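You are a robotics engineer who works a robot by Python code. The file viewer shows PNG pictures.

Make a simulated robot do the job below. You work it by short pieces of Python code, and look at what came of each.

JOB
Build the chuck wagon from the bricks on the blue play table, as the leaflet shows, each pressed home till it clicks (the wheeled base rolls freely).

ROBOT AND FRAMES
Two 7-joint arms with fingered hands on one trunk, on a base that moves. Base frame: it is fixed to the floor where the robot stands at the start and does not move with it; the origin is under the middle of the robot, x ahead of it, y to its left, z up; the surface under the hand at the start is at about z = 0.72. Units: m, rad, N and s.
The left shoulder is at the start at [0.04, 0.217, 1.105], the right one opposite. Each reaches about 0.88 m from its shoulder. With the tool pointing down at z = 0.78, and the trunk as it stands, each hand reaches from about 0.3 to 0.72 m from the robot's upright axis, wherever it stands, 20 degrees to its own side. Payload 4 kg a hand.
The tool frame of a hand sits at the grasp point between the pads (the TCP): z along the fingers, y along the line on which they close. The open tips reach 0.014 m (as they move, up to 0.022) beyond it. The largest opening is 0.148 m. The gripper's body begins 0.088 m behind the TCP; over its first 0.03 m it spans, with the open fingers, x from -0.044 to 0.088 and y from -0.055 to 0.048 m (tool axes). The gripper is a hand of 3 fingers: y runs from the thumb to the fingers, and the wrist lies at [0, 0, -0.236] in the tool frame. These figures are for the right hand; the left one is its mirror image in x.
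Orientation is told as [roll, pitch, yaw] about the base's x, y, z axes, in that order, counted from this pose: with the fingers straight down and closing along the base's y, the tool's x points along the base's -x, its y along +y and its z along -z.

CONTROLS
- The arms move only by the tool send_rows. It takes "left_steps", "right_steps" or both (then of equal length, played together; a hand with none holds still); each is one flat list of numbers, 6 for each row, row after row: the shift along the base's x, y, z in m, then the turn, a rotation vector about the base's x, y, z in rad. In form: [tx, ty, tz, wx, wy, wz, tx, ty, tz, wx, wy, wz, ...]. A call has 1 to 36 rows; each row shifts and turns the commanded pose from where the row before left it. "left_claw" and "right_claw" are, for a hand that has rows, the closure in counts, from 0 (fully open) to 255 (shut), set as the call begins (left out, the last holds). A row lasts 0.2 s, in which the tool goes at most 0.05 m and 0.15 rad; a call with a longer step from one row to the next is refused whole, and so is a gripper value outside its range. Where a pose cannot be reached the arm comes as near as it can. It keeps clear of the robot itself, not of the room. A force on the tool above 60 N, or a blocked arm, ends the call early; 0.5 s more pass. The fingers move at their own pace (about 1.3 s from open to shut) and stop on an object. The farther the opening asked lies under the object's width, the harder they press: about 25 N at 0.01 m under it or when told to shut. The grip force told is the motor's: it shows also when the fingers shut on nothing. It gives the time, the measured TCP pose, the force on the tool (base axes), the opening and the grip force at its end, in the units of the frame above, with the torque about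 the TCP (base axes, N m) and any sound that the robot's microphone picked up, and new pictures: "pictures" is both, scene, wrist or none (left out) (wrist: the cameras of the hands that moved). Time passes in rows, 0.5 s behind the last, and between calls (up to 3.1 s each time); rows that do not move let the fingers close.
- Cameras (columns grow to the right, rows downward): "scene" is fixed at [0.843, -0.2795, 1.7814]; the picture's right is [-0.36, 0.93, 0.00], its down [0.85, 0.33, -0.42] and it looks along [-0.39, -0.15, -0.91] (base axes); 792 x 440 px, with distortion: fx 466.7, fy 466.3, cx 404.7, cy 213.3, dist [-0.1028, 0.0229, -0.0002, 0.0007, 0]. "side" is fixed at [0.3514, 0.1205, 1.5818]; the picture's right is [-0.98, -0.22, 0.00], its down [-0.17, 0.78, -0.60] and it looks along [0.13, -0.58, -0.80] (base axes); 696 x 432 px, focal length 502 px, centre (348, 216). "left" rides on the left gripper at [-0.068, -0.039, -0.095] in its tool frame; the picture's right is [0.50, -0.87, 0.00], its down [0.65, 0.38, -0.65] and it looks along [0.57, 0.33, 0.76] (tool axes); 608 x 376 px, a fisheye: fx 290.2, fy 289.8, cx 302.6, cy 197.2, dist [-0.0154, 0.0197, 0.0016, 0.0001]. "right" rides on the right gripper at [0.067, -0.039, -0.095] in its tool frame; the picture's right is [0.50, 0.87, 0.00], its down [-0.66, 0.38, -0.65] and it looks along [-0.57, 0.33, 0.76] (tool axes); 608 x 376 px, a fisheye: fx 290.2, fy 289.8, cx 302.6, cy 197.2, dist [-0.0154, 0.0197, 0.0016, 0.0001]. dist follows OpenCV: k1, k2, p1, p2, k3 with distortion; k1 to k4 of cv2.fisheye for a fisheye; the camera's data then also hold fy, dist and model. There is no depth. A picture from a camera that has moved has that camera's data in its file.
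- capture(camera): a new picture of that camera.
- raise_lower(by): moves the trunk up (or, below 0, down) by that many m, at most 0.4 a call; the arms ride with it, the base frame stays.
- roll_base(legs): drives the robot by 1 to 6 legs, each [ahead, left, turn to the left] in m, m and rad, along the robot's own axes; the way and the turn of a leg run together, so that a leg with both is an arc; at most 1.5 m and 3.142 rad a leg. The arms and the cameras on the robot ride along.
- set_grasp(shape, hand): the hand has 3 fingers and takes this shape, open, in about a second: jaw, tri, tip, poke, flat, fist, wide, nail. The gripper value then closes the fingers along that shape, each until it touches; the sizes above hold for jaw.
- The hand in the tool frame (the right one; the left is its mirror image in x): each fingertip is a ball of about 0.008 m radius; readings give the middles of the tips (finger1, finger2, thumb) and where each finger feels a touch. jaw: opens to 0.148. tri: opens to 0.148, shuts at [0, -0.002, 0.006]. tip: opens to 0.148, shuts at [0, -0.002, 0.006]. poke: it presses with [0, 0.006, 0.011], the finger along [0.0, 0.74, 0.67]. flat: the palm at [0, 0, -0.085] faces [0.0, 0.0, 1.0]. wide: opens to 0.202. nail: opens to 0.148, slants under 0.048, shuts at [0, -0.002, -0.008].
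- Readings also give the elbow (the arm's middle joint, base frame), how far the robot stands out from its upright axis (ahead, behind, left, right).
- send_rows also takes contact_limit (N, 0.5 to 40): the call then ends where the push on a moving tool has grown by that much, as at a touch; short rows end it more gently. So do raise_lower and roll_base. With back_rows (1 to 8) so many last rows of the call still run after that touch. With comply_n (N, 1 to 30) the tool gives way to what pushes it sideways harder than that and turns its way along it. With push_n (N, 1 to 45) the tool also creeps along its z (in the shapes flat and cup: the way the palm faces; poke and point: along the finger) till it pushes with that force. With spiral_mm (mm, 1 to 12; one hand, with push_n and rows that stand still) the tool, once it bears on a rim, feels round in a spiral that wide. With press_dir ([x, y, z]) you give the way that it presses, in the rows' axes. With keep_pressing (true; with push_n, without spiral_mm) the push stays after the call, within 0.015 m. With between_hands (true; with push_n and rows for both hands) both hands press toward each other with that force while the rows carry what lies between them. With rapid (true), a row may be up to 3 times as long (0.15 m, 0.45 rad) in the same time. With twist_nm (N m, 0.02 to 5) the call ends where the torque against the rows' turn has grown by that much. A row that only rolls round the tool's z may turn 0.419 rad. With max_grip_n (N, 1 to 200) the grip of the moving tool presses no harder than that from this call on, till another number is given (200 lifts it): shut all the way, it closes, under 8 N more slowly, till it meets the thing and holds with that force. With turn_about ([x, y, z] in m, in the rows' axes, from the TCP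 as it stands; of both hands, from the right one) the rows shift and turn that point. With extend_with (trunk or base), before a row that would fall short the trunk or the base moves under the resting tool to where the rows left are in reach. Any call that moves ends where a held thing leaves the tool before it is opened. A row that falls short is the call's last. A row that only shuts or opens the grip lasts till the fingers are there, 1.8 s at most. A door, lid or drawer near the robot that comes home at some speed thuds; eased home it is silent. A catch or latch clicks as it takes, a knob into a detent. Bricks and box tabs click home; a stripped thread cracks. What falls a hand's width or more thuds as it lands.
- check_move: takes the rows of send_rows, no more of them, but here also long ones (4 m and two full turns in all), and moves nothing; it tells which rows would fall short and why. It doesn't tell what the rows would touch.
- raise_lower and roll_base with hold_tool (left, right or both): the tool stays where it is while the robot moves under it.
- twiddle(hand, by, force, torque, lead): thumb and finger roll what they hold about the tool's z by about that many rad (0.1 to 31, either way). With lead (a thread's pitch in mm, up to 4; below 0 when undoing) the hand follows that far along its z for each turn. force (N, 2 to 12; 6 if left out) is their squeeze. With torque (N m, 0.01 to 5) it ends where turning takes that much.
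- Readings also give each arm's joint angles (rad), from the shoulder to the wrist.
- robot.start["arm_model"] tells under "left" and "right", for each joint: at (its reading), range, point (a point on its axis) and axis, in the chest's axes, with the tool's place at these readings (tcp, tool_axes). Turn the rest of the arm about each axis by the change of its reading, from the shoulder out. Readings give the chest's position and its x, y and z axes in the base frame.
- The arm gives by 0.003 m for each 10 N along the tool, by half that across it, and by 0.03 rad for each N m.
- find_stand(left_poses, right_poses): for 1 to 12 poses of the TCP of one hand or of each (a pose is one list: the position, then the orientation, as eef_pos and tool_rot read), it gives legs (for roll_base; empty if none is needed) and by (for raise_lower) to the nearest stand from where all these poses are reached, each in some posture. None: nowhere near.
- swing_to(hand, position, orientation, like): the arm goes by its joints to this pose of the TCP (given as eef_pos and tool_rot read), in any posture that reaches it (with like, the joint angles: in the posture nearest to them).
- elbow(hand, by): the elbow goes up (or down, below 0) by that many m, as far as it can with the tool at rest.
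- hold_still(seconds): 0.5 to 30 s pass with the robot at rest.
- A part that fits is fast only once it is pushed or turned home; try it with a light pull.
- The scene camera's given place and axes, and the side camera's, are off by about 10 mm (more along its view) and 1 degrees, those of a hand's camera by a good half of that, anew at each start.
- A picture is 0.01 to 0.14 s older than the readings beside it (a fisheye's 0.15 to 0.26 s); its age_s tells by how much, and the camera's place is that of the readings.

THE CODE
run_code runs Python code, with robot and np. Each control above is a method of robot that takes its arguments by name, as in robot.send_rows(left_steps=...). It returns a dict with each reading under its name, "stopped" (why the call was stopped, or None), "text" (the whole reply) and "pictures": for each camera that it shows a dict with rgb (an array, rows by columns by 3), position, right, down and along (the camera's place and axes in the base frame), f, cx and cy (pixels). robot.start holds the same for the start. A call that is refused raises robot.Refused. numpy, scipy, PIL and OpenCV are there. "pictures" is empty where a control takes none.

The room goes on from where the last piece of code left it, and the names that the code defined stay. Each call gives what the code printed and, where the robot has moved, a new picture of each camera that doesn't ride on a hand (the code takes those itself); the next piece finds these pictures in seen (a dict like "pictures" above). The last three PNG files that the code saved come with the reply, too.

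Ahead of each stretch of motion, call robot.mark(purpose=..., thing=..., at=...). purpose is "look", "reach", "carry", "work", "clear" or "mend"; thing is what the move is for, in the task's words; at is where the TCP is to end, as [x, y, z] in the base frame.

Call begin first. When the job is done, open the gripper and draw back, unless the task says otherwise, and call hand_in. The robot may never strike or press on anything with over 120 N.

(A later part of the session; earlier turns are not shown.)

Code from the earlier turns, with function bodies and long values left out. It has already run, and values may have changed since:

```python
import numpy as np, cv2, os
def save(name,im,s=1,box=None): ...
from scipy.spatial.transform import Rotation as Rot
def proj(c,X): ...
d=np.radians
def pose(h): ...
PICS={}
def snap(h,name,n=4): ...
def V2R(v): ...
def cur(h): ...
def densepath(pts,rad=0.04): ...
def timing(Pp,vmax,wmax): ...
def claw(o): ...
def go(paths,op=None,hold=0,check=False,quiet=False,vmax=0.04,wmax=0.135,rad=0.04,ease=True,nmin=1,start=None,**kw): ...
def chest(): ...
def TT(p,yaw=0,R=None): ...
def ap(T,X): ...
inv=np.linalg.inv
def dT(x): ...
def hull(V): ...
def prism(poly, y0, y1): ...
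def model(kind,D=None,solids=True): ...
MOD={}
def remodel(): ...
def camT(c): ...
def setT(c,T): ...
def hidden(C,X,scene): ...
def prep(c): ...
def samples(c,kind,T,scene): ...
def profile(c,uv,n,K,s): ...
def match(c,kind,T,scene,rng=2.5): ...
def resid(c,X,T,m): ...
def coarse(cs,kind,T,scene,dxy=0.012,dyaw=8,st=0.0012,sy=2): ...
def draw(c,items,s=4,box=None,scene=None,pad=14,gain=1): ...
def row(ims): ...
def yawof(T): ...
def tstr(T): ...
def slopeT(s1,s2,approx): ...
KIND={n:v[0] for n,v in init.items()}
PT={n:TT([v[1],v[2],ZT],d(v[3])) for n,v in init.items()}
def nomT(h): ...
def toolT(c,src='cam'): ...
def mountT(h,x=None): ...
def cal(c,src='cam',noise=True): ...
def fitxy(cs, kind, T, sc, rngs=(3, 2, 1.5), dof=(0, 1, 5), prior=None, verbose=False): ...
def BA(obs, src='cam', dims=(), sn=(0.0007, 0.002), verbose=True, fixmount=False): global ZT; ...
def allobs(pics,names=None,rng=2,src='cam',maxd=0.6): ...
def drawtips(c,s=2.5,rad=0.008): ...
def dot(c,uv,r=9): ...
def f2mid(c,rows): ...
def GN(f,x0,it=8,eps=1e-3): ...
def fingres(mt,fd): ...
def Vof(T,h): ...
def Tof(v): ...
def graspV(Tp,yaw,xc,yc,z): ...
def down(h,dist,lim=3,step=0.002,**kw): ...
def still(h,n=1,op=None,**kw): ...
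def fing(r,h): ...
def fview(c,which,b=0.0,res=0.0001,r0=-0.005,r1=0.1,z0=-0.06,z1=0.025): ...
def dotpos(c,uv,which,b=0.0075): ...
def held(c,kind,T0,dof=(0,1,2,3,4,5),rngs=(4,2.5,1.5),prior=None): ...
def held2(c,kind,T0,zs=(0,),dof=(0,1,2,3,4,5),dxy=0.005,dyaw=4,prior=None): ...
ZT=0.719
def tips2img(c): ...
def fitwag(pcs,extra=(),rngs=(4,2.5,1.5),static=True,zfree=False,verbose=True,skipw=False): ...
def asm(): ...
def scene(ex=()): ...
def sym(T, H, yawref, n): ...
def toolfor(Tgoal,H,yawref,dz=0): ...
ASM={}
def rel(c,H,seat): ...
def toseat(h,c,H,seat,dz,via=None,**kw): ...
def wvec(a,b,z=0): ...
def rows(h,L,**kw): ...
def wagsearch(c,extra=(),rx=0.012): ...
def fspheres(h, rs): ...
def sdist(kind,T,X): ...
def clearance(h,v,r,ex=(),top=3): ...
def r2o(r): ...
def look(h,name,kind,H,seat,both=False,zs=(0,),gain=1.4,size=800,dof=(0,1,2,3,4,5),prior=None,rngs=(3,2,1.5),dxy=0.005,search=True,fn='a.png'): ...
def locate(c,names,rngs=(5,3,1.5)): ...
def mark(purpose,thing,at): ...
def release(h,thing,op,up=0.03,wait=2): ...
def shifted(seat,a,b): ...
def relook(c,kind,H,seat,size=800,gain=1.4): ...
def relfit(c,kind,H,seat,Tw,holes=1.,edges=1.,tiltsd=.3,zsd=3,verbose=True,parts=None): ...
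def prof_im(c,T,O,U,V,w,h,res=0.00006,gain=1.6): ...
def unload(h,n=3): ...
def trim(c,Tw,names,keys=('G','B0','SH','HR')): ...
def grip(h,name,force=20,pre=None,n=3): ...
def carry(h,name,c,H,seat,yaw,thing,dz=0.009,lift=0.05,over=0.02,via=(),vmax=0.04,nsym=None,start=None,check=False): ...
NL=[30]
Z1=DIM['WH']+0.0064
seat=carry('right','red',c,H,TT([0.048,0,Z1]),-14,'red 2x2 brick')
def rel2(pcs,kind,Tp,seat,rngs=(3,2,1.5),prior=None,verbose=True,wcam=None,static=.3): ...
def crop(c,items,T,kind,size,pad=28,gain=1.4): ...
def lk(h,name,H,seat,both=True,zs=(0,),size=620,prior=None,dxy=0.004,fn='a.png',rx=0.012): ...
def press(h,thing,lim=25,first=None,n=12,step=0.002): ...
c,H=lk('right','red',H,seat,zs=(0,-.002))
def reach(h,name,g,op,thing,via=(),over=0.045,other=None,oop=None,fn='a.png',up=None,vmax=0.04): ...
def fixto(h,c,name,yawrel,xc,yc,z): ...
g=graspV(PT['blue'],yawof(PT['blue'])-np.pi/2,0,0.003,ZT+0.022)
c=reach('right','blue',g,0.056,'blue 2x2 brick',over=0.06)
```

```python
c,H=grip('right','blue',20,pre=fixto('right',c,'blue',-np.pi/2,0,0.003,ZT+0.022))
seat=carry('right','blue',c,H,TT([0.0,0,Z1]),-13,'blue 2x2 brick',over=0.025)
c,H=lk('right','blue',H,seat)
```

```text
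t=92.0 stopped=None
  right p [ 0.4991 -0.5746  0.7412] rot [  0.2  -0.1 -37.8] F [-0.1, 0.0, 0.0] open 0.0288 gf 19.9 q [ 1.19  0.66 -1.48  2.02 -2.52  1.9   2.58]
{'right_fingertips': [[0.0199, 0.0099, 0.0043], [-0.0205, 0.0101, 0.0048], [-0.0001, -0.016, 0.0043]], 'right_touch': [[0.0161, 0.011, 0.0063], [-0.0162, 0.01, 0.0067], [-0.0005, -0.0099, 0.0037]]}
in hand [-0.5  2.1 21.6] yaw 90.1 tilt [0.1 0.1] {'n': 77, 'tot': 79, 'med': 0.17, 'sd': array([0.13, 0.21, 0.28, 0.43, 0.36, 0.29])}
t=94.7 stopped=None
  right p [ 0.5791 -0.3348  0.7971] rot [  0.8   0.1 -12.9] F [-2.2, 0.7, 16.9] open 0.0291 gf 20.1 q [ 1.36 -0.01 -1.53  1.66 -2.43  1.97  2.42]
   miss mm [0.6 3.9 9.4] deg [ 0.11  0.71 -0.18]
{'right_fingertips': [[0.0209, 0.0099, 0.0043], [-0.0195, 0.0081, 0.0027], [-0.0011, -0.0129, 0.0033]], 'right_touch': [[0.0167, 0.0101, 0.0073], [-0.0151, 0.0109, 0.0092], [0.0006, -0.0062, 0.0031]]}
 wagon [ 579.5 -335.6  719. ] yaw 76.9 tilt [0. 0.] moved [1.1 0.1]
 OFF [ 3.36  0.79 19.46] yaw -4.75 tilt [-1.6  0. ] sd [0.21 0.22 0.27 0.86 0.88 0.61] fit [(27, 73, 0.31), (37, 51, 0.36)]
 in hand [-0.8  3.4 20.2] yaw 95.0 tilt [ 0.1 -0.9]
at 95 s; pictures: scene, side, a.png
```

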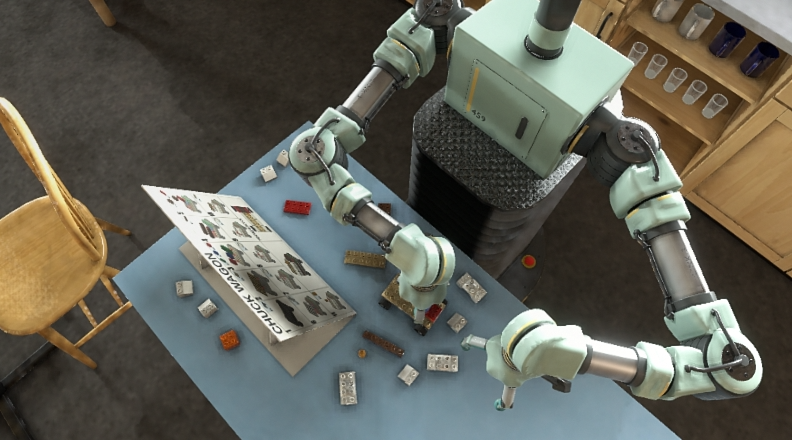

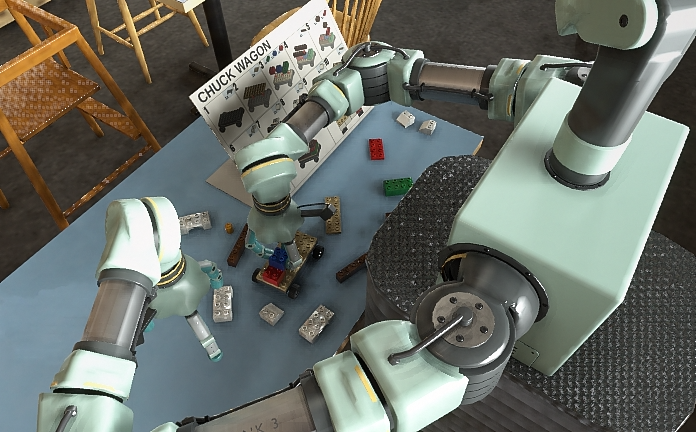

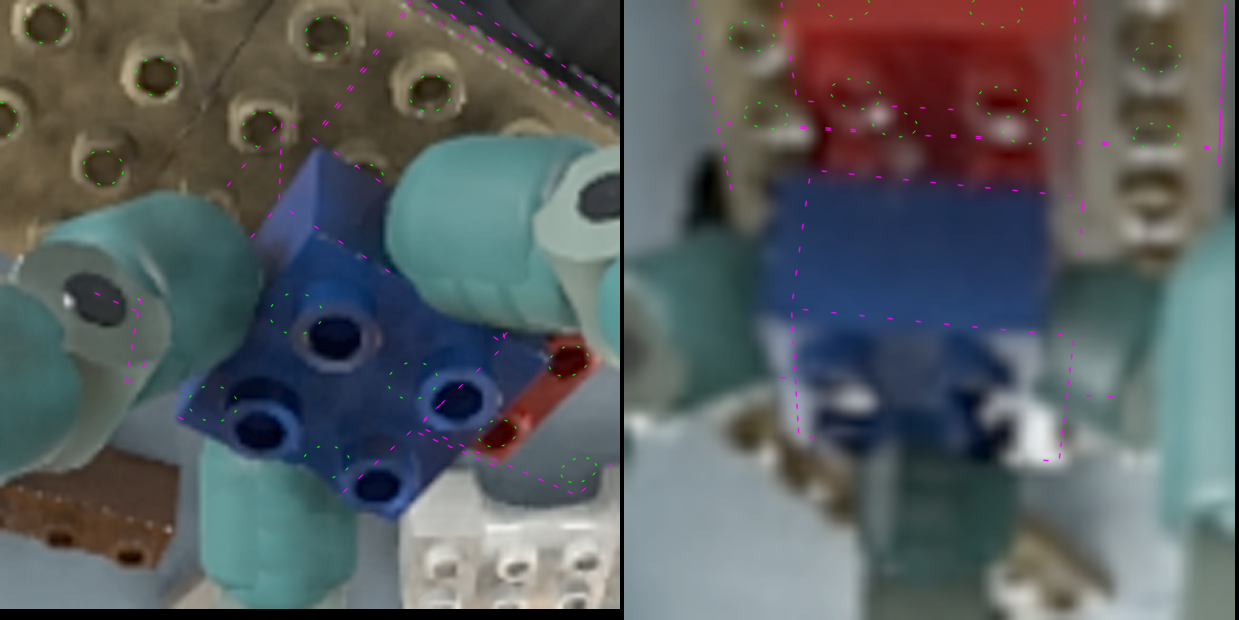

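```python
mark('mend','blue 2x2 brick',pose('right')[0]+[0,0,0.007])
r=rows('right',[[0,0,0.008],[0,0,0.007]]);fing(r,'right')
src8=r'''
def wagscan(pcs,extra=(),rx=0.03,verbose=True):
    """scan the wagon along its rolling line over all given pictures; outline edges count most, so that it cannot slip by a stud"""
    grp=[('wagon',np.eye(4))]+[(KIND[n],ASM[n]) for n in ASM];xs=np.arange(-rx,rx+1e-9,.001);tot=np.zeros(len(xs))
    for c in pcs:
        cc=cal(c);lab=cc['lab'];gx=cv2.Sobel(lab,cv2.CV_32F,1,0)/8;gy=cv2.Sobel(lab,cv2.CV_32F,0,1)/8
        X=[];N=[];K=[];sc=asm()+list(extra)
        for k,A in grp:
            i,uv,n,kk=samples(cc,k,PT['wagon']@A,sc);X.append(ap(A,MOD[k]['X'][i]));N.append(n);K.append(kk)
        X=np.concatenate(X);n=np.concatenate(N);K=np.concatenate(K)
        if len(X)<10:continue
        dd=np.array([[a,b,0] for a in xs for b in np.arange(-.003,.0031,.00075)]);best=np.zeros(len(xs))
        for y in np.radians([-1,0,1]):
            uv=proj(cc,ap(PT['wagon'],(ap(TT([0,0,0],y),X)[None]+dd[:,None]).reshape(-1,3))).reshape(len(dd),-1,2).astype(np.float32)
            G=cv2.remap(gx,uv[...,0],uv[...,1],1)*n[:,0,None]+cv2.remap(gy,uv[...,0],uv[...,1],1)*n[:,1,None]
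            s=np.where(K==1,np.minimum(np.maximum(G[...,0],0),8)*.4,np.minimum(np.linalg.norm(G,axis=-1),14)).sum(1)
            best=np.maximum(best,s.reshape(len(xs),-1).max(1))
        tot+=best
    k=tot.argmax();o=tot.copy();o[np.abs(xs-xs[k])<.006]=0
    if verbose:print(' scan %.0f mm score %.0f next %.0f at %.0f median %.0f'%(xs[k]*1e3,tot[k],o.max(),xs[o.argmax()]*1e3,np.median(tot)))
    PT['wagon']=PT['wagon']@TT([xs[k],0,0]);return xs[k]
def findwag(h,name=None,fn=None,rx=0.03,extra=()):
    NL[0]+=1;c=snap(h,'W%d'%NL[0]);locate(c,[]) if False else None
    wagscan([c],extra,rx);wagsearch(c,(),0.003);fitwag([c],(),(3,2,1.5))
    if fn:save(fn,draw(cal(c),asm(),600,gain=1.4,pad=25))
    return c
'''
open('vis8.py','w').write(src8);exec(src8)
findwag('left',fn='b.png')
c=snap('right','tmp');H,inf,cc=held2(c,'b22',H,(0,-.003,.003),dxy=0.007,dyaw=8);print(tstr(H),inf)
c,H=lk('right','blue',H,seat,rx=0.004)
```

```text
t=96.5 stopped=None
  right p [ 0.5811 -0.338   0.8038] rot [  0.1   0.3 -13.1] F [0.4, -0.6, 0.5] open 0.028 gf 20.1 q [ 1.38 -0.01 -1.53  1.66 -2.42  1.99  2.42]
{'right_fingertips': [[0.0203, 0.0097, 0.0048], [-0.0194, 0.0104, 0.0042], [-0.0003, -0.0119, 0.0035]], 'right_touch': [[0.0167, 0.0116, 0.0076], [-0.0147, 0.0121, 0.0098], [-0.0003, -0.0054, 0.0036]]}
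 scan -18 mm score 2448 next 1989 at -27 median 1463
wagon [ 575.1 -351.7  719. ] yaw 76.3 tilt [0. 0.] moved [ 0.8   0.63 -0.09  0.01] sd [0.58 0.54 0.37] n 251/264 med 0.26 nz [-0.4  0.5  0.9  0.1 -1.2 -0.3]
[-0.4 10.6 18.7] yaw 90.5 tilt [1.2 0.1] {'n': 68, 'tot': 72, 'med': 0.26, 'sd': array([0.19, 0.26, 0.36, 0.45, 0.4 , 0.27])}
 wagon [ 576.  -351.7  719. ] yaw 76.8 tilt [0. 0.] moved [ 0.3 -0.8]
 OFF [24.36  1.54 27.77] yaw -0.53 tilt [0.1 0.6] sd [0.13 0.15 0.18 0.46 0.42 0.29] fit [(66, 72, 0.24), (49, 51, 0.15)]
 in hand [ 0.  10.4 18.2] yaw 90.6 tilt [1.  0.1]
at 96 s; pictures: scene, side, b.png, a.png
```

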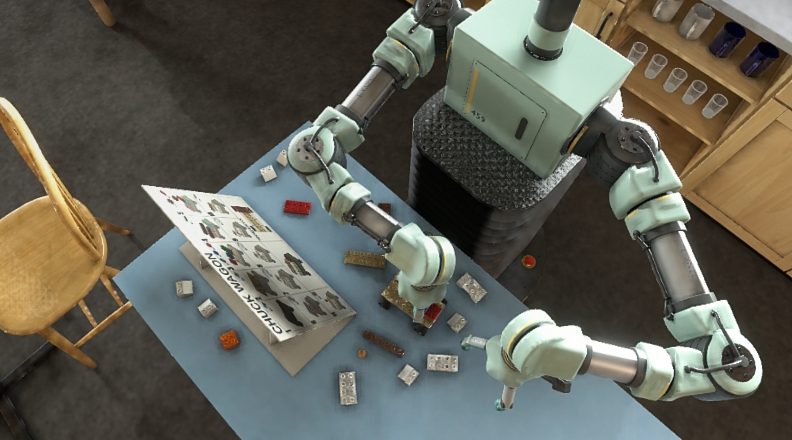

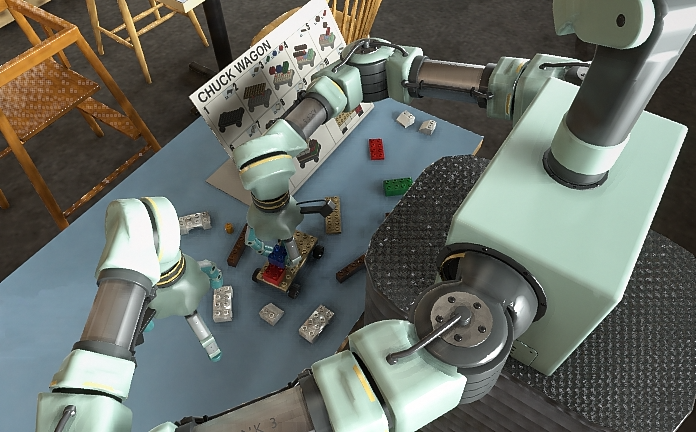

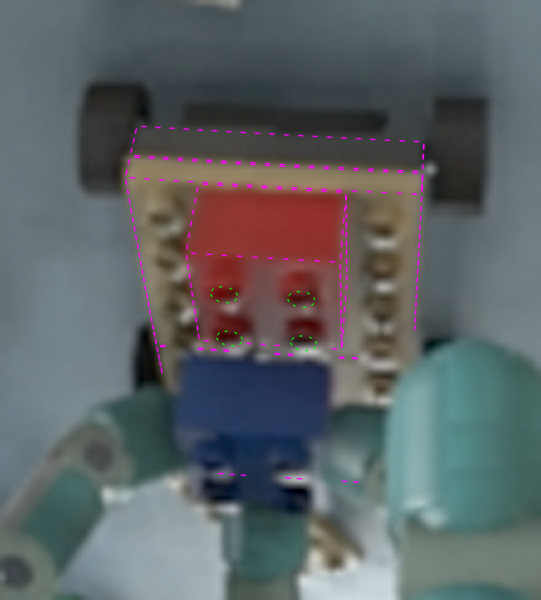

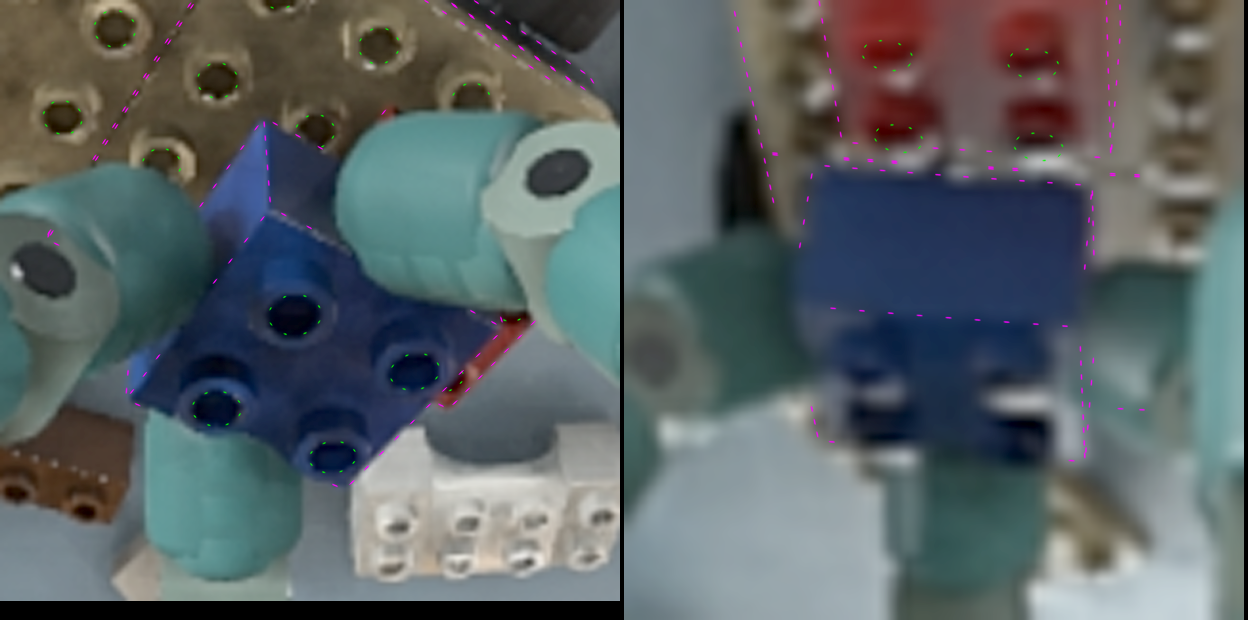

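```python
mark('carry','blue 2x2 brick',toolfor(PT['wagon']@seat,H,0,0.006))
r=toseat('right',c,H,seat,0.0065,via=0.018,vmax=0.015,rad=0.008)
c,H=lk('right','blue',H,seat,rx=0.004)
```

```text
t=97.9 stopped=None
  right p [ 0.5755 -0.3631  0.7829] rot [  0.2   1.1 -12.7] F [-0.6, -0.5, 0.3] open 0.0283 gf 19.9 q [ 1.34  0.06 -1.55  1.69 -2.43  1.96  2.4 ]
   miss mm [ 1.5 -1.2  1.1] deg [-0.16  0.15  0.11]
 wagon [ 575.9 -351.5  719. ] yaw 76.9 tilt [0. 0.] moved [0.1 0.1]
 OFF [-1.52  0.39  6.35] yaw 0.05 tilt [-0.2 -0.4] sd [0.16 0.18 0.26 0.48 0.43 0.34] fit [(69, 73, 0.21), (39, 44, 0.22)]
 in hand [ 0.1 10.4 18.2] yaw 90.4 tilt [ 0.8 -0.3]
at 98 s; pictures: scene, side, a.png
```

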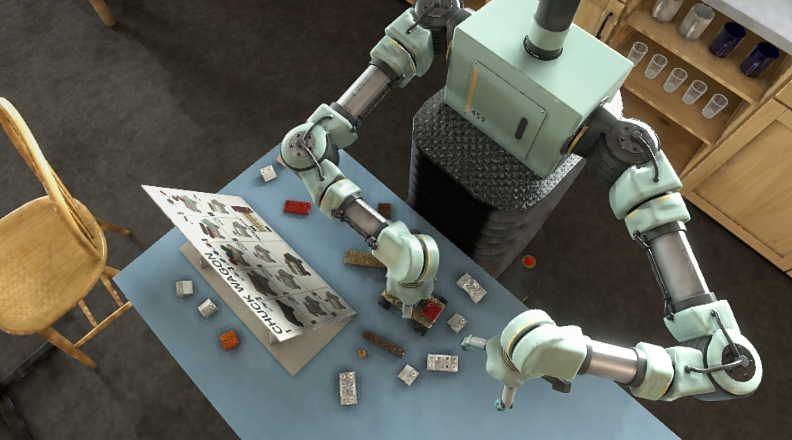

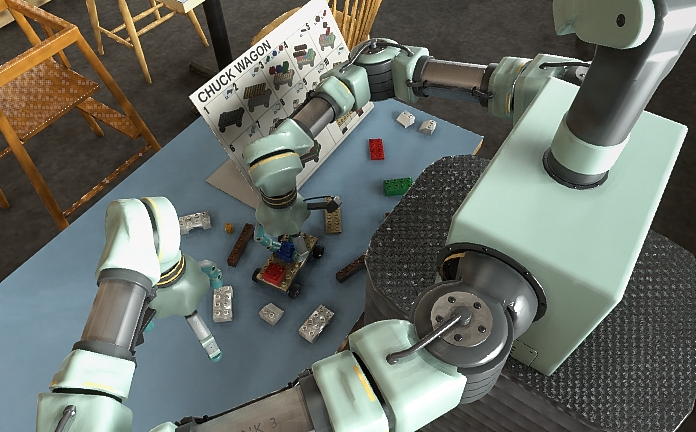

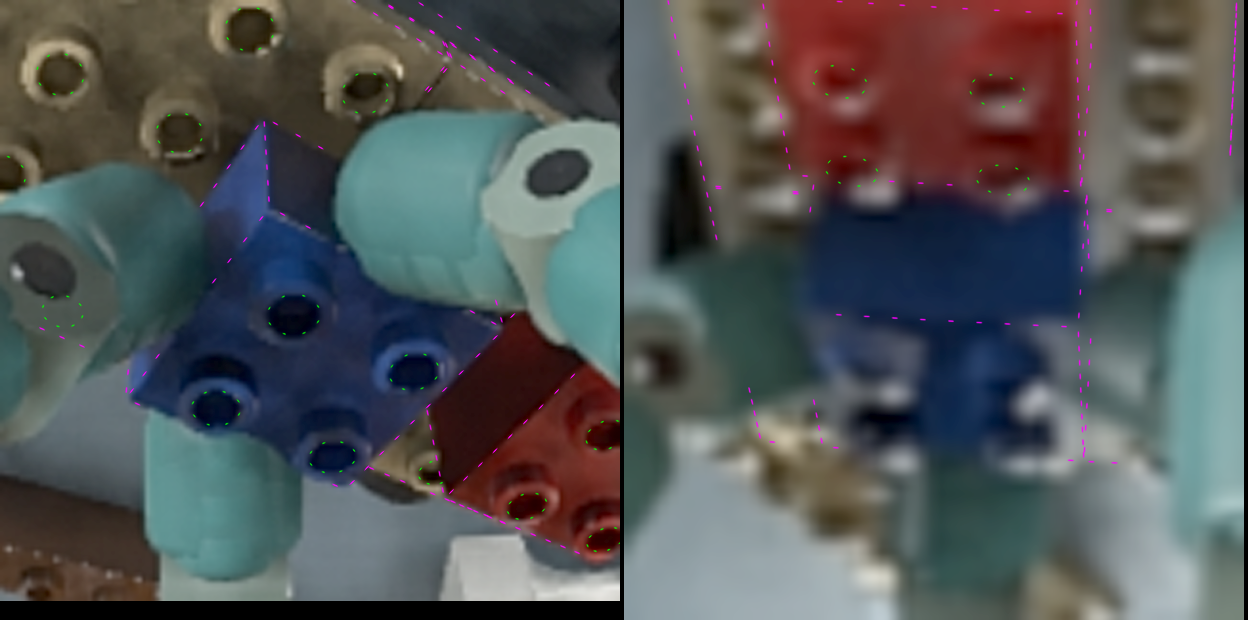

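```python
def nudge(h,c,H,seat,dz=None,gain=0.9,bias=(0,0)):
    s=Vof(cal(c)['tool'],h);o=c['off'];v=toolfor(PT['wagon']@shifted(seat,*bias),H,s[3],(o[2]*1e-3 if dz is None else dz))
    w=Rot.from_matrix(V2R(v)@V2R(s).T).as_rotvec();keep=np.ones(3)*gain;
    if np.linalg.norm(w[:2])<d(0.9):
        # leave a tilt within the noise alone
        B=cal(c)['tool']@H;yw=-yawof(inv(PT['wagon']@seat)@B);w=np.array([0,0,yw if abs(yw)>d(.35) else 0]);piv=B[:3,3]-s[:3]
        t=wvec(bias[0]-o[0],bias[1]-o[1],0 if dz is None else dz*1e3-o[2])+piv-Rot.from_rotvec(w).as_matrix()@piv
    else:t=v[:3]-s[:3]
    return np.r_[t*[gain,gain,1],w]
def settle(h,name,c,H,seat,tol=0.55,dz=0.0056,n=2,bias=(0,0),**kw):
    for k in range(n):
        o=c['off'];yw=np.degrees(yawof(inv(seat)@c['E']));rad=np.hypot(MOD[KIND[name]]['a'],MOD[KIND[name]]['b'])*1e3
        if np.hypot(o[0]-bias[0],o[1]-bias[1])+abs(d(yw))*rad*.5<tol+.1 and o[2]<dz*1e3+2:return c,H,True
        r=rows(h,[nudge(h,c,H,seat,dz,bias=bias)]);c,H=lk(h,name,H,seat,rx=0.004,**kw)
    o=c['off'];return c,H,np.hypot(o[0]-bias[0],o[1]-bias[1])<tol+.15
c,H,ok=settle('right','blue',c,H,seat)
if ok:
    r=press('right','blue 2x2 brick',25,wvec(-c['off'][0]*.6,-c['off'][1]*.6,-1))
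    c,H=lk('right','blue',H,seat,zs=(0,-.002),rx=0.006)
```

```text
t=98.6 stopped=None
  right p [ 0.5773 -0.3632  0.7802] rot [  0.1   0.9 -12.7] F [0.3, 0.7, 0.1] open 0.0289 gf 19.8 q [ 1.34  0.05 -1.55  1.68 -2.43  1.96  2.4 ]
 wagon [ 575.9 -351.5  719. ] yaw 76.8 tilt [0. 0.] moved [-0.  0.]
 OFF [-1.12 -0.26  5.04] yaw 0.09 tilt [-0.3 -0.8] sd [0.16 0.17 0.25 0.5  0.43 0.31] fit [(66, 73, 0.22), (43, 48, 0.21)]
 in hand [ 0.3 10.4 18.2] yaw 90.4 tilt [ 0.3 -0.3]
t=99.1 stopped=None
  right p [ 0.5753 -0.3618  0.7823] rot [  0.3   1.1 -12.7] F [0.8, 0.0, -0.5] open 0.0281 gf 19.7 q [ 1.34  0.05 -1.55  1.68 -2.43  1.96  2.4 ]
 wagon [ 575.9 -351.5  719. ] yaw 76.8 tilt [0. 0.] moved [0. 0.]
 OFF [-0.67 -0.52  4.63] yaw 0.20 tilt [-0.6 -0.5] sd [0.16 0.19 0.26 0.5  0.44 0.32] fit [(69, 74, 0.25), (32, 39, 0.16)]
 in hand [ 0.2 10.6 18.4] yaw 90.3 tilt [ 0.6 -0.6]
at 99 s; pictures: scene, side, a.png
```

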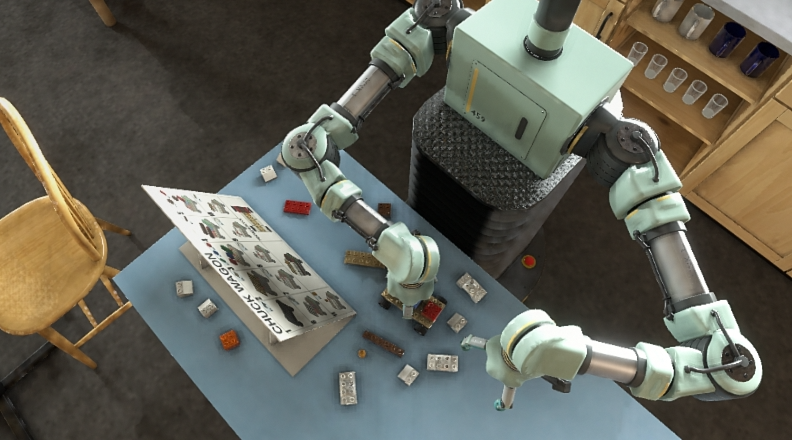

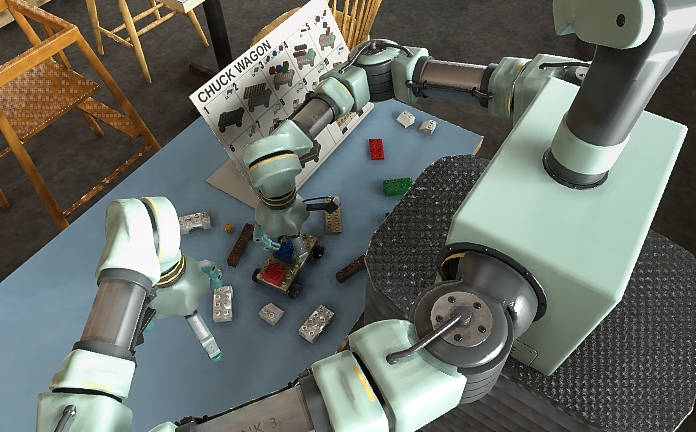

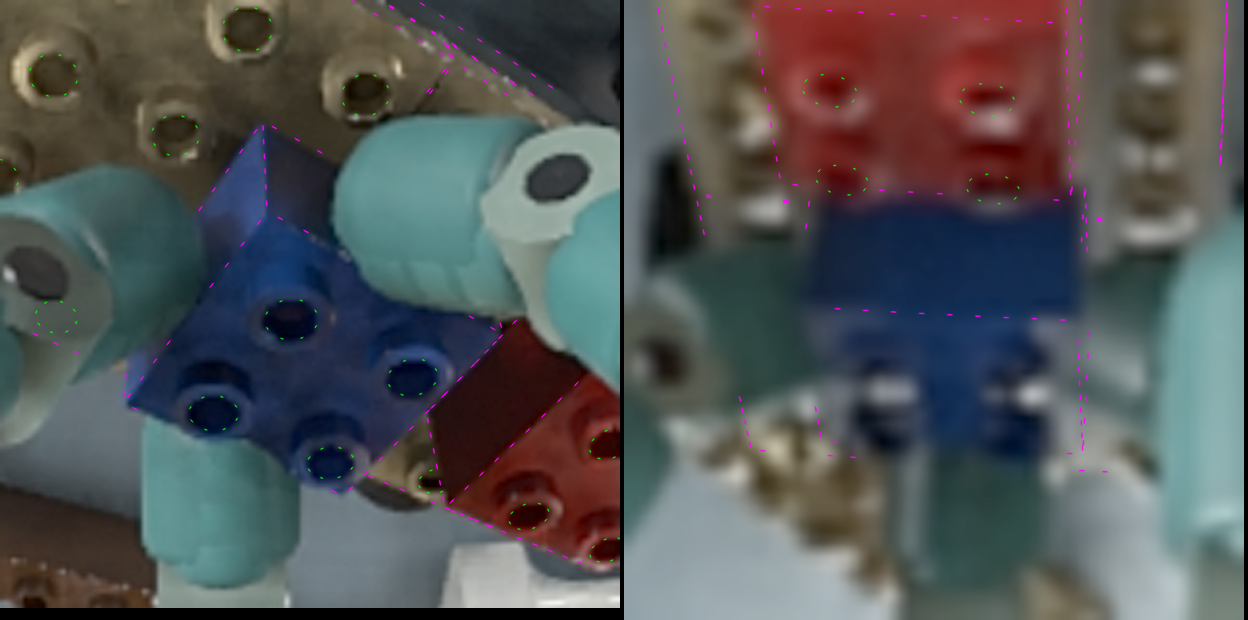

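```python
r=press('right','blue 2x2 brick',25,wvec(.6,.6,0))
c,H=lk('right','blue',H,seat,zs=(0,-.002),rx=0.006)
```

```text
t=101.7 stopped=stopped in row 11 (right hand): the force on the tool changed by as much as was asked; the commanded pose now lies on the row's line, as far along as the tool got
  right p [ 0.5766 -0.3603  0.7779] rot [  0.9   1.  -12.7] F [-0.8, 0.5, 2.4] open 0.0289 gf 19.7 q [ 1.33  0.05 -1.55  1.68 -2.43  1.94  2.4 ]
{'right_fingertips': [[0.021, 0.0068, 0.004], [-0.0185, 0.0083, 0.003], [0.0, -0.0121, 0.0036]], 'right_touch': [[0.0172, 0.0083, 0.006], [-0.015, 0.0099, 0.0093], [0.0006, -0.0065, 0.003]]}
 wagon [ 576.1 -351.2  719. ] yaw 76.9 tilt [0. 0.] moved [ 0.3 -0.2]
 OFF [0.01 0.1  3.55] yaw 0.59 tilt [ 2.4 -1.6] sd [0.16 0.16 0.22 0.53 0.46 0.33] fit [(68, 72, 0.26), (47, 47, 0.12)]
 in hand [ 1.   8.4 17.2] yaw 89.8 tilt [-0.5  3.2]
at 102 s; pictures: scene, side, a.png
```

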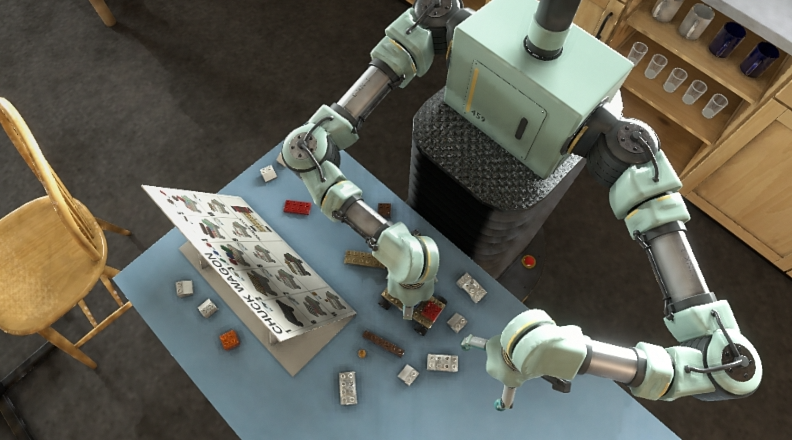

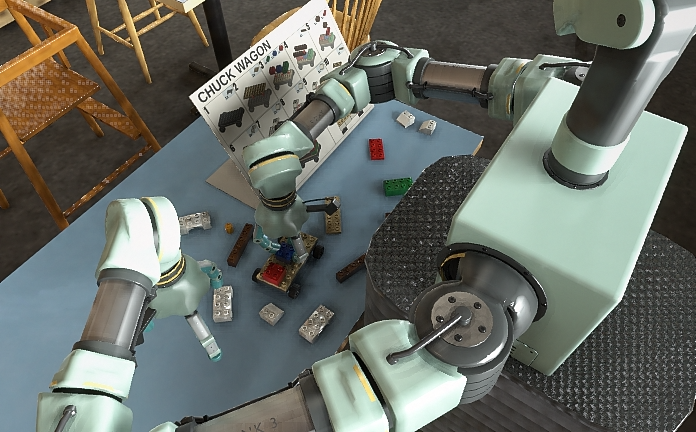

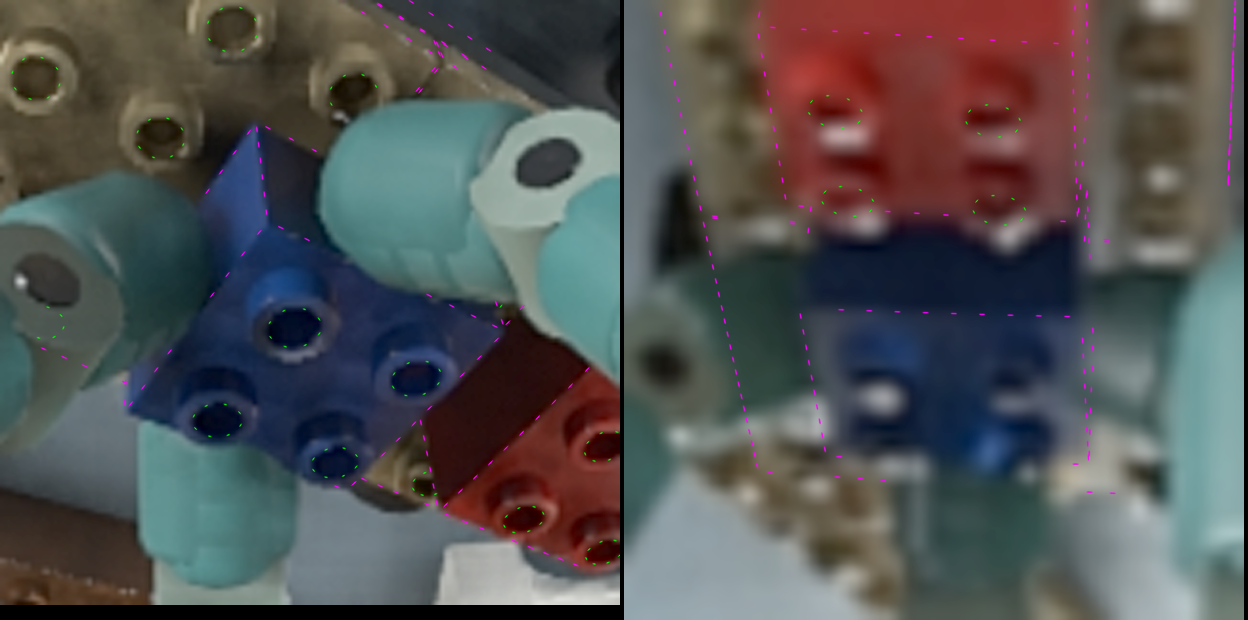

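```python
r=press('right','blue 2x2 brick',38,n=14)
c,H=lk('right','blue',H,seat,zs=(0,-.002),rx=0.006)
```

```text
t=105.0 stopped=stopped in row 13 (right hand): the force on the tool changed by as much as was asked; the commanded pose now lies on the row's line, as far along as the tool got heard=click
  right p [ 0.5786 -0.3575  0.7741] rot [  1.2   0.3 -12.6] F [-0.3, 0.8, 2.7] open 0.0295 gf 20.8 q [ 1.32  0.05 -1.55  1.68 -2.44  1.93  2.41]
  >> ['heard: click']
{'right_fingertips': [[0.0207, 0.0056, 0.0036], [-0.0186, 0.0081, 0.0025], [0.0, -0.0131, 0.0038]], 'right_touch': [[0.0169, 0.0071, 0.0071], [-0.0139, 0.0093, 0.0093], [-0.0002, -0.0081, 0.0023]]}
 wagon [ 577.  -349.4  719. ] yaw 77.7 tilt [0. 0.] moved [ 1.9 -0.4]
 OFF [ 0.03 -0.05  0.12] yaw -0.19 tilt [ 0.4 -0.5] sd [0.15 0.18 0.23 0.47 0.4  0.31] fit [(72, 74, 0.19), (38, 42, 0.12)]
 in hand [ 1.1  8.2 17. ] yaw 89.9 tilt [0.  1.5]
at 105 s; pictures: scene, side, a.png
```

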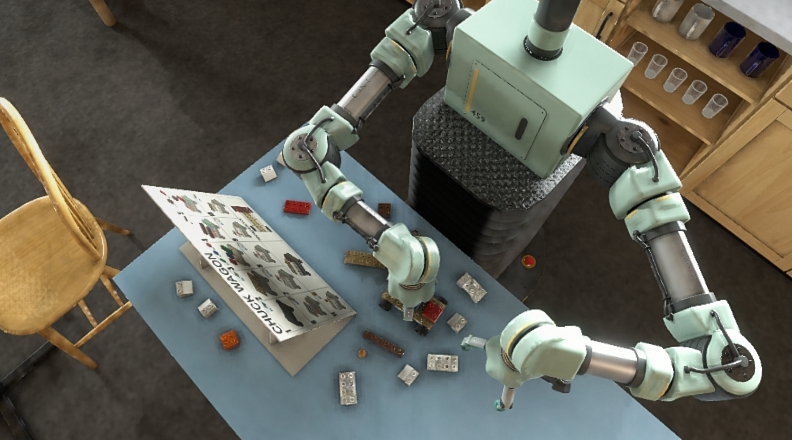

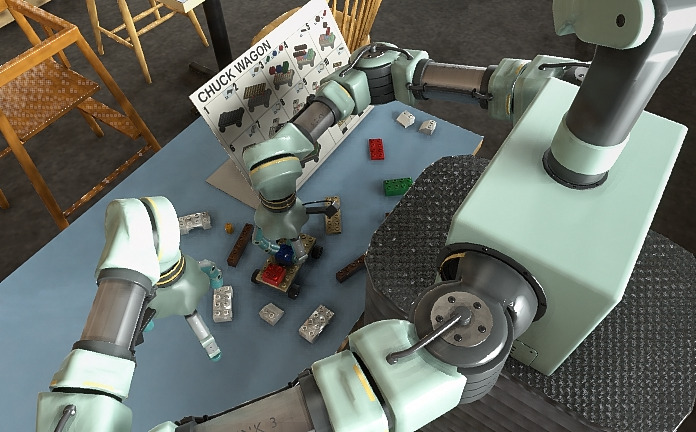

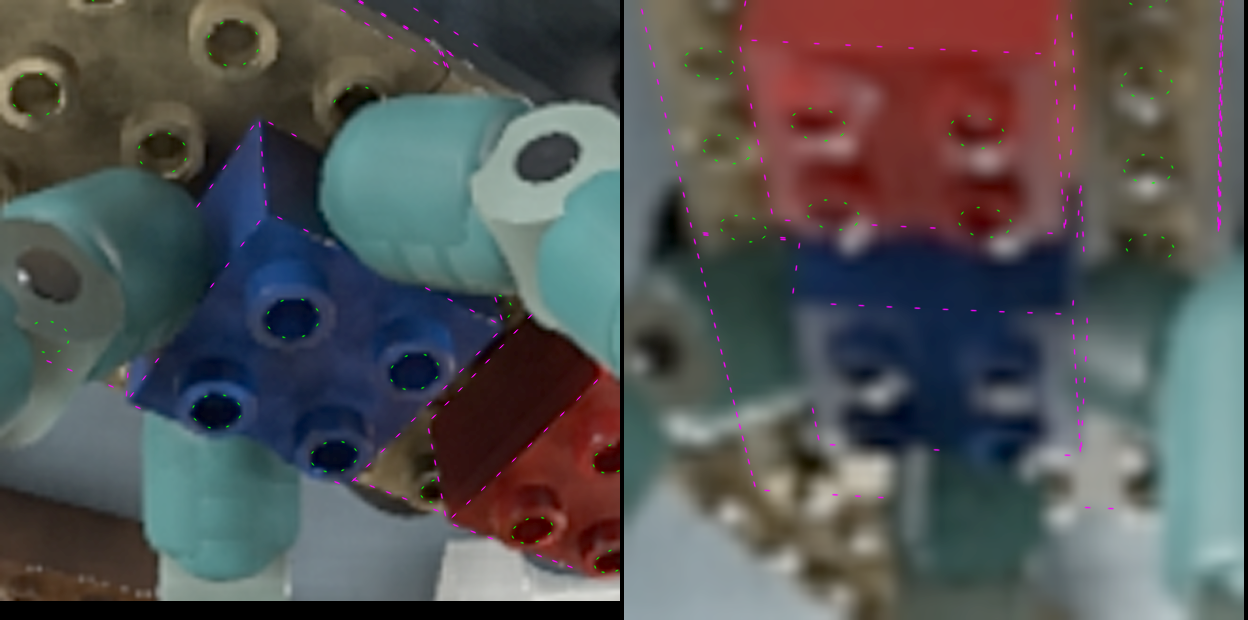

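```python
ASM['blue']=seat.copy()
def release(h,thing,op,up=0.03,wait=2,side=(0,0)):
    mark('clear',thing,pose(h)[0]+[0,0,up])
    n=int(np.ceil((up-0.006)/0.02));return rows(h,[[0,0,0.0008]]*wait+[[0,0,0.0045]]+[[side[0]/n,side[1]/n,(up-0.006)/n]]*n,**{h+'_claw':claw(op)})
r=release('right','blue 2x2 brick',0.038,up=0.028)
g=graspV(PT['green'],yawof(PT['green']),0,0.0205,ZT+0.020)
c=reach('right','green',g,0.084,'green 2x4 brick',over=0.06)
findwag('left',fn='b.png');
```

```text
t=107.2 stopped=None
  right p [ 0.5784 -0.3596  0.802 ] rot [  0.9   0.5 -12.8] F [-0.4, -0.2, -1.6] open 0.0341 gf 0.0 q [ 1.37  0.05 -1.52  1.7  -2.41  1.97  2.4 ]
clear [(16.1, 'rplate', 'th'), (53.3, 'brown', 'f2'), (74.1, 'p26', 'f2')] [(5.6, 'green', 'f1')]
t=111.0 stopped=None
  right p [ 0.4034 -0.613   0.7389] rot [ 0.2 -0.3 21.7] F [-0.1, 0.3, -0.6] open 0.0839 gf 0.0 q [ 1.3   0.92 -1.72  2.31 -2.47  1.69  1.73]
   miss mm [ 0.8  2.3 -0.1] deg [ 0.02  0.32 -0.18]
nz [ 1.7 -0.6 -0.2  0.2 -0.  -1.1]
green moved [-0.1  0. ] -0.1 158 159 0.18 | in tool [-0.5 18.9 19.5] yaw -179.8 tilt [-0.3  0.2]
 scan -3 mm score 1775 next 1555 at -12 median 1233
wagon [ 578.7 -351.5  719. ] yaw 75.9 tilt [0. 0.] moved [0.82 0.92 0.26 0.01] sd [0.61 0.46 0.33] n 239/323 med 0.40 nz [-0.6  0.4  0.6  0.4 -1.4 -0.6]
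at 111 s; pictures: scene, side, a.png, b.png
```

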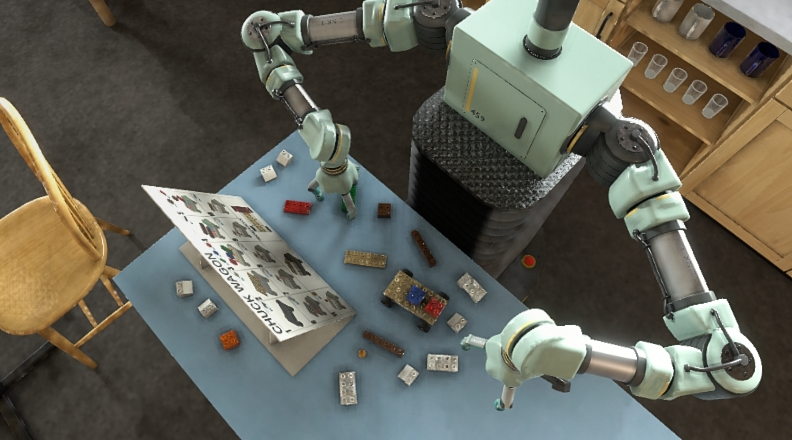

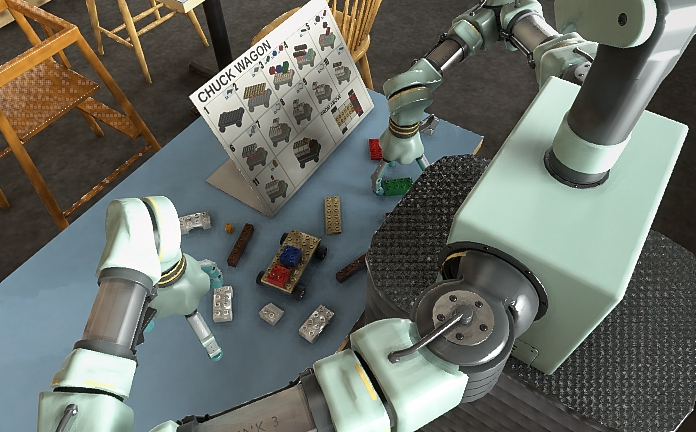

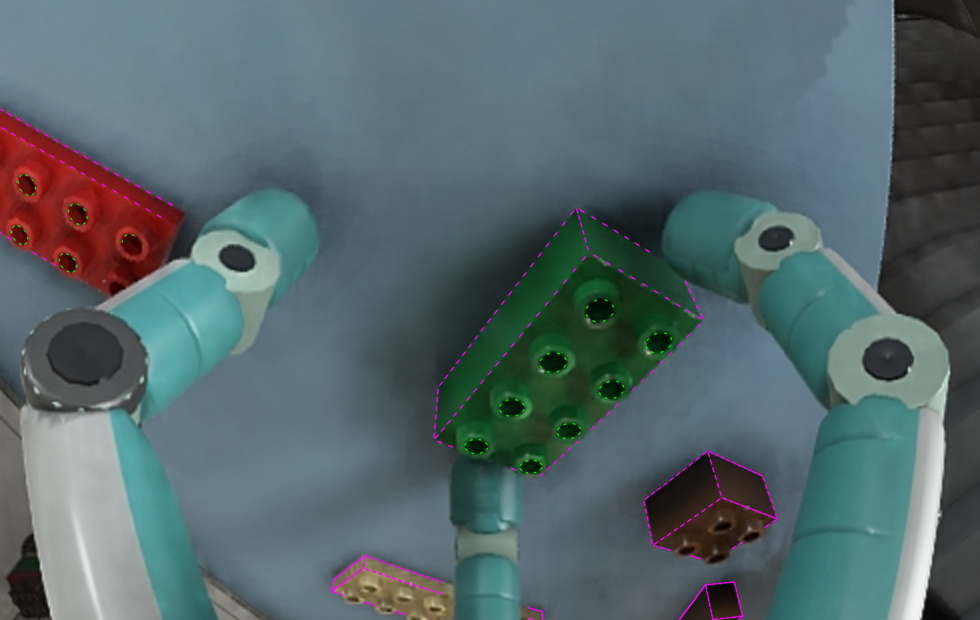

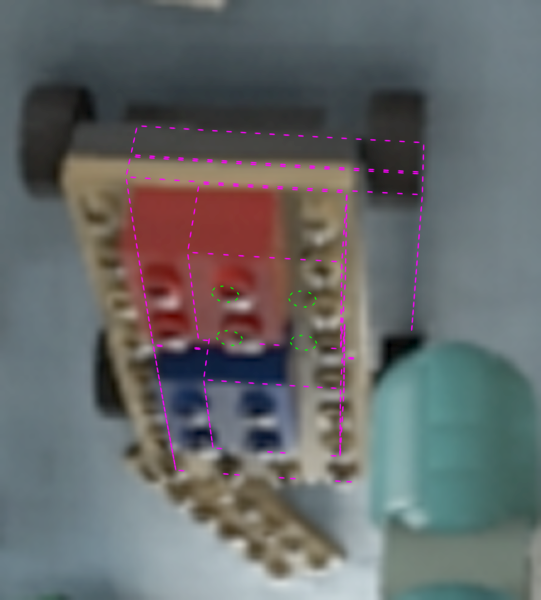

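```python
src8+=r'''
def wagscan2(pcs,rx=0.03,ry=0.025,ryaw=12):
    grp=[('wagon',np.eye(4))]+[(KIND[n],ASM[n]) for n in ASM];dd=np.array([[a,b,0] for a in np.arange(-rx,rx+1e-9,.0015) for b in np.arange(-ry,ry+1e-9,.0012)]);ys=np.radians(np.arange(-ryaw,ryaw+.1,1.));tot=np.zeros((len(ys),len(dd)))
    for c in pcs:
        cc=cal(c);lab=cc['lab'];gx=cv2.Sobel(lab,cv2.CV_32F,1,0)/8;gy=cv2.Sobel(lab,cv2.CV_32F,0,1)/8
        X=[];N=[];sc=asm()
        for k,A in grp:
            i,uv,n,kk=samples(cc,k,PT['wagon']@A,sc);X.append(ap(A,MOD[k]['X'][i[kk==0]]));N.append(n[kk==0])
        X=np.concatenate(X);n=np.concatenate(N)
        for j,y in enumerate(ys):
            uv=proj(cc,ap(PT['wagon'],(ap(TT([0,0,0],y),X)[None]+dd[:,None]).reshape(-1,3))).reshape(len(dd),-1,2).astype(np.float32)
            G=cv2.remap(gx,uv[...,0],uv[...,1],1)*n[:,0,None]+cv2.remap(gy,uv[...,0],uv[...,1],1)*n[:,1,None]
            tot[j]+=np.minimum(np.linalg.norm(G,axis=-1),14).sum(1)
    j,k=np.unravel_index(tot.argmax(),tot.shape);print(' scan2',np.round(dd[k][:2]*1e3,1),np.degrees(ys[j]),tot.max().round(),np.median(tot).round())
    PT['wagon']=PT['wagon']@TT(dd[k],ys[j])
'''
open('vis8.py','w').write(src8);exec(src8)
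cw=PICS['W%d'%NL[0]];wagscan2([cw]);fitwag([cw],(),(3,2,1.5));save('b.png',draw(cal(cw),asm(),600,gain=1.4,pad=25))
c,H=grip('right','green',20,pre=fixto('right',c,'green',0,0,0.0200,ZT+0.020),n=5)
```

```text
scan2 [ 0. 11.] 3.0000000000000004 2287.0 863.0
wagon [ 567.7 -349.   719. ] yaw 78.9 tilt [0. 0.] moved [-0.19  0.24  0.03  0.02] sd [0.55 0.4  0.23] n 391/429 med 0.31 nz [-0.4  0.5  0.8  1.  -2.  -0.2]
t=112.8 stopped=None
  right p [ 0.4035 -0.6136  0.7399] rot [ 0.2 -0.3 21.7] F [0.5, 0.2, 0.4] open 0.0507 gf 0.1 q [ 1.3   0.92 -1.72  2.31 -2.46  1.69  1.73]
{'right_fingertips': [[0.039, 0.0232, 0.0058], [-0.0395, 0.0232, 0.0062], [-0.0003, -0.0218, 0.0054]], 'right_touch': [[0.0315, 0.0234, 0.0064], [-0.032, 0.0233, 0.0056], None]}
in hand [-0.2 18.8 19.7] yaw 179.9 tilt [-0.2 -1.6] {'n': 154, 'tot': 155, 'med': 0.15, 'sd': array([0.12, 0.12, 0.17, 0.23, 0.2 , 0.15])}
at 113 s; pictures: scene, side, b.png, a.png
```

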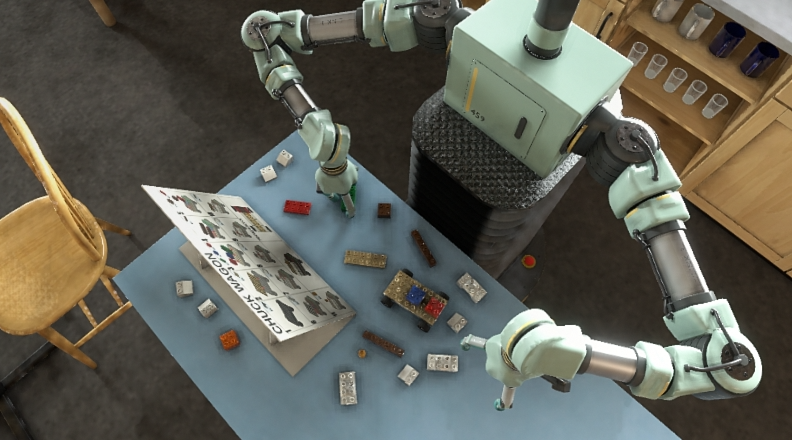

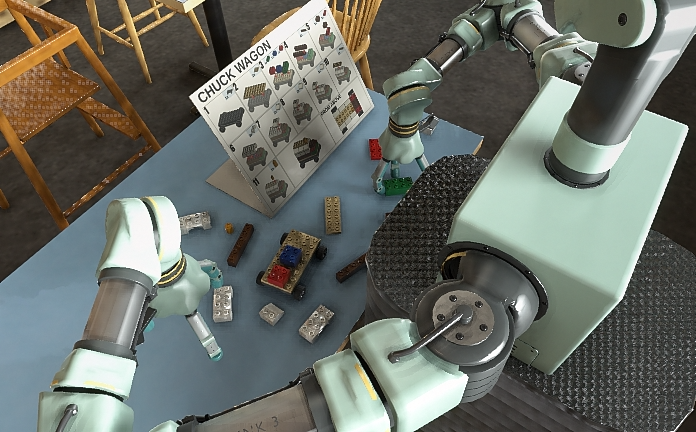

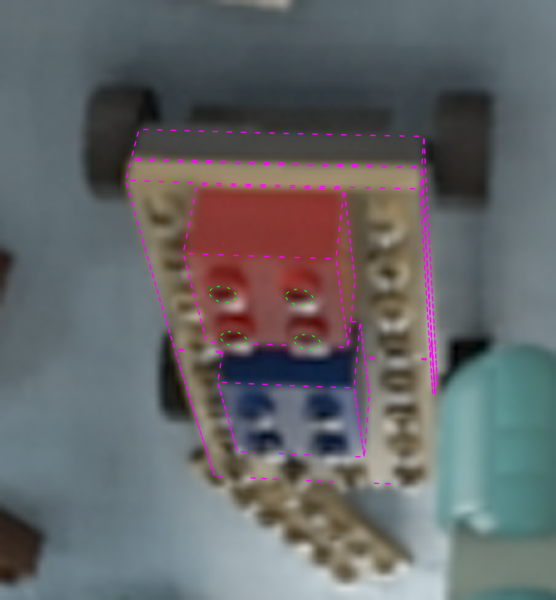

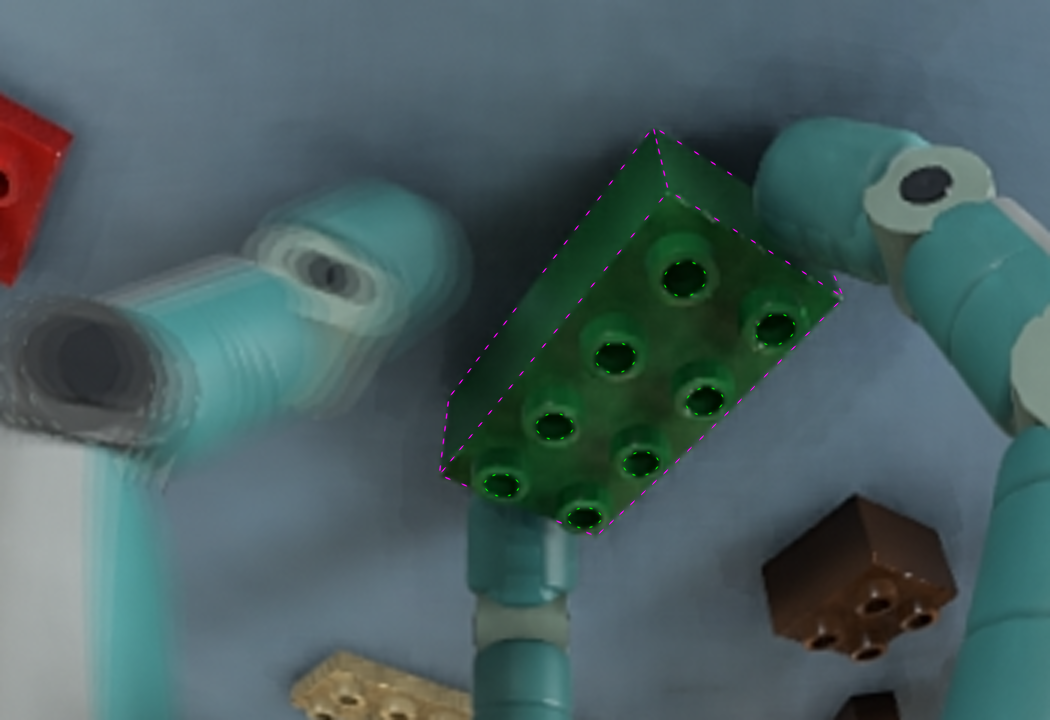

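```python
r=rows('right',[[0,0,0]]*2);fing(r,'right')
c=snap('right','green_g');H,inf,cc=held2(c,'b24',H,(0,-.002));print('in hand',tstr(H),inf)
save('a.png',draw(cc,[('b24',H)],3,(130,80,480,320)))
```

```text
t=114.4 stopped=None
  right p [ 0.4035 -0.6135  0.7399] rot [ 0.2 -0.3 21.7] F [0.4, 0.0, -0.3] open 0.0351 gf 20.0 q [ 1.3   0.92 -1.72  2.31 -2.46  1.69  1.73]
{'right_fingertips': [[0.0373, 0.0201, 0.0053], [-0.0371, 0.0201, 0.0062], [0.0, -0.0027, 0.0029]], 'right_touch': [[0.0322, 0.019, 0.0054], [-0.0321, 0.0197, 0.0062], [-0.0002, 0.002, 0.0027]]}
in hand [-0.2 16.9 18.2] yaw 180.0 tilt [-0.1  6.5] {'n': 122, 'tot': 135, 'med': 0.17, 'sd': array([0.14, 0.12, 0.2 , 0.25, 0.2 , 0.15])}
at 114 s; pictures: scene, side, a.png
```

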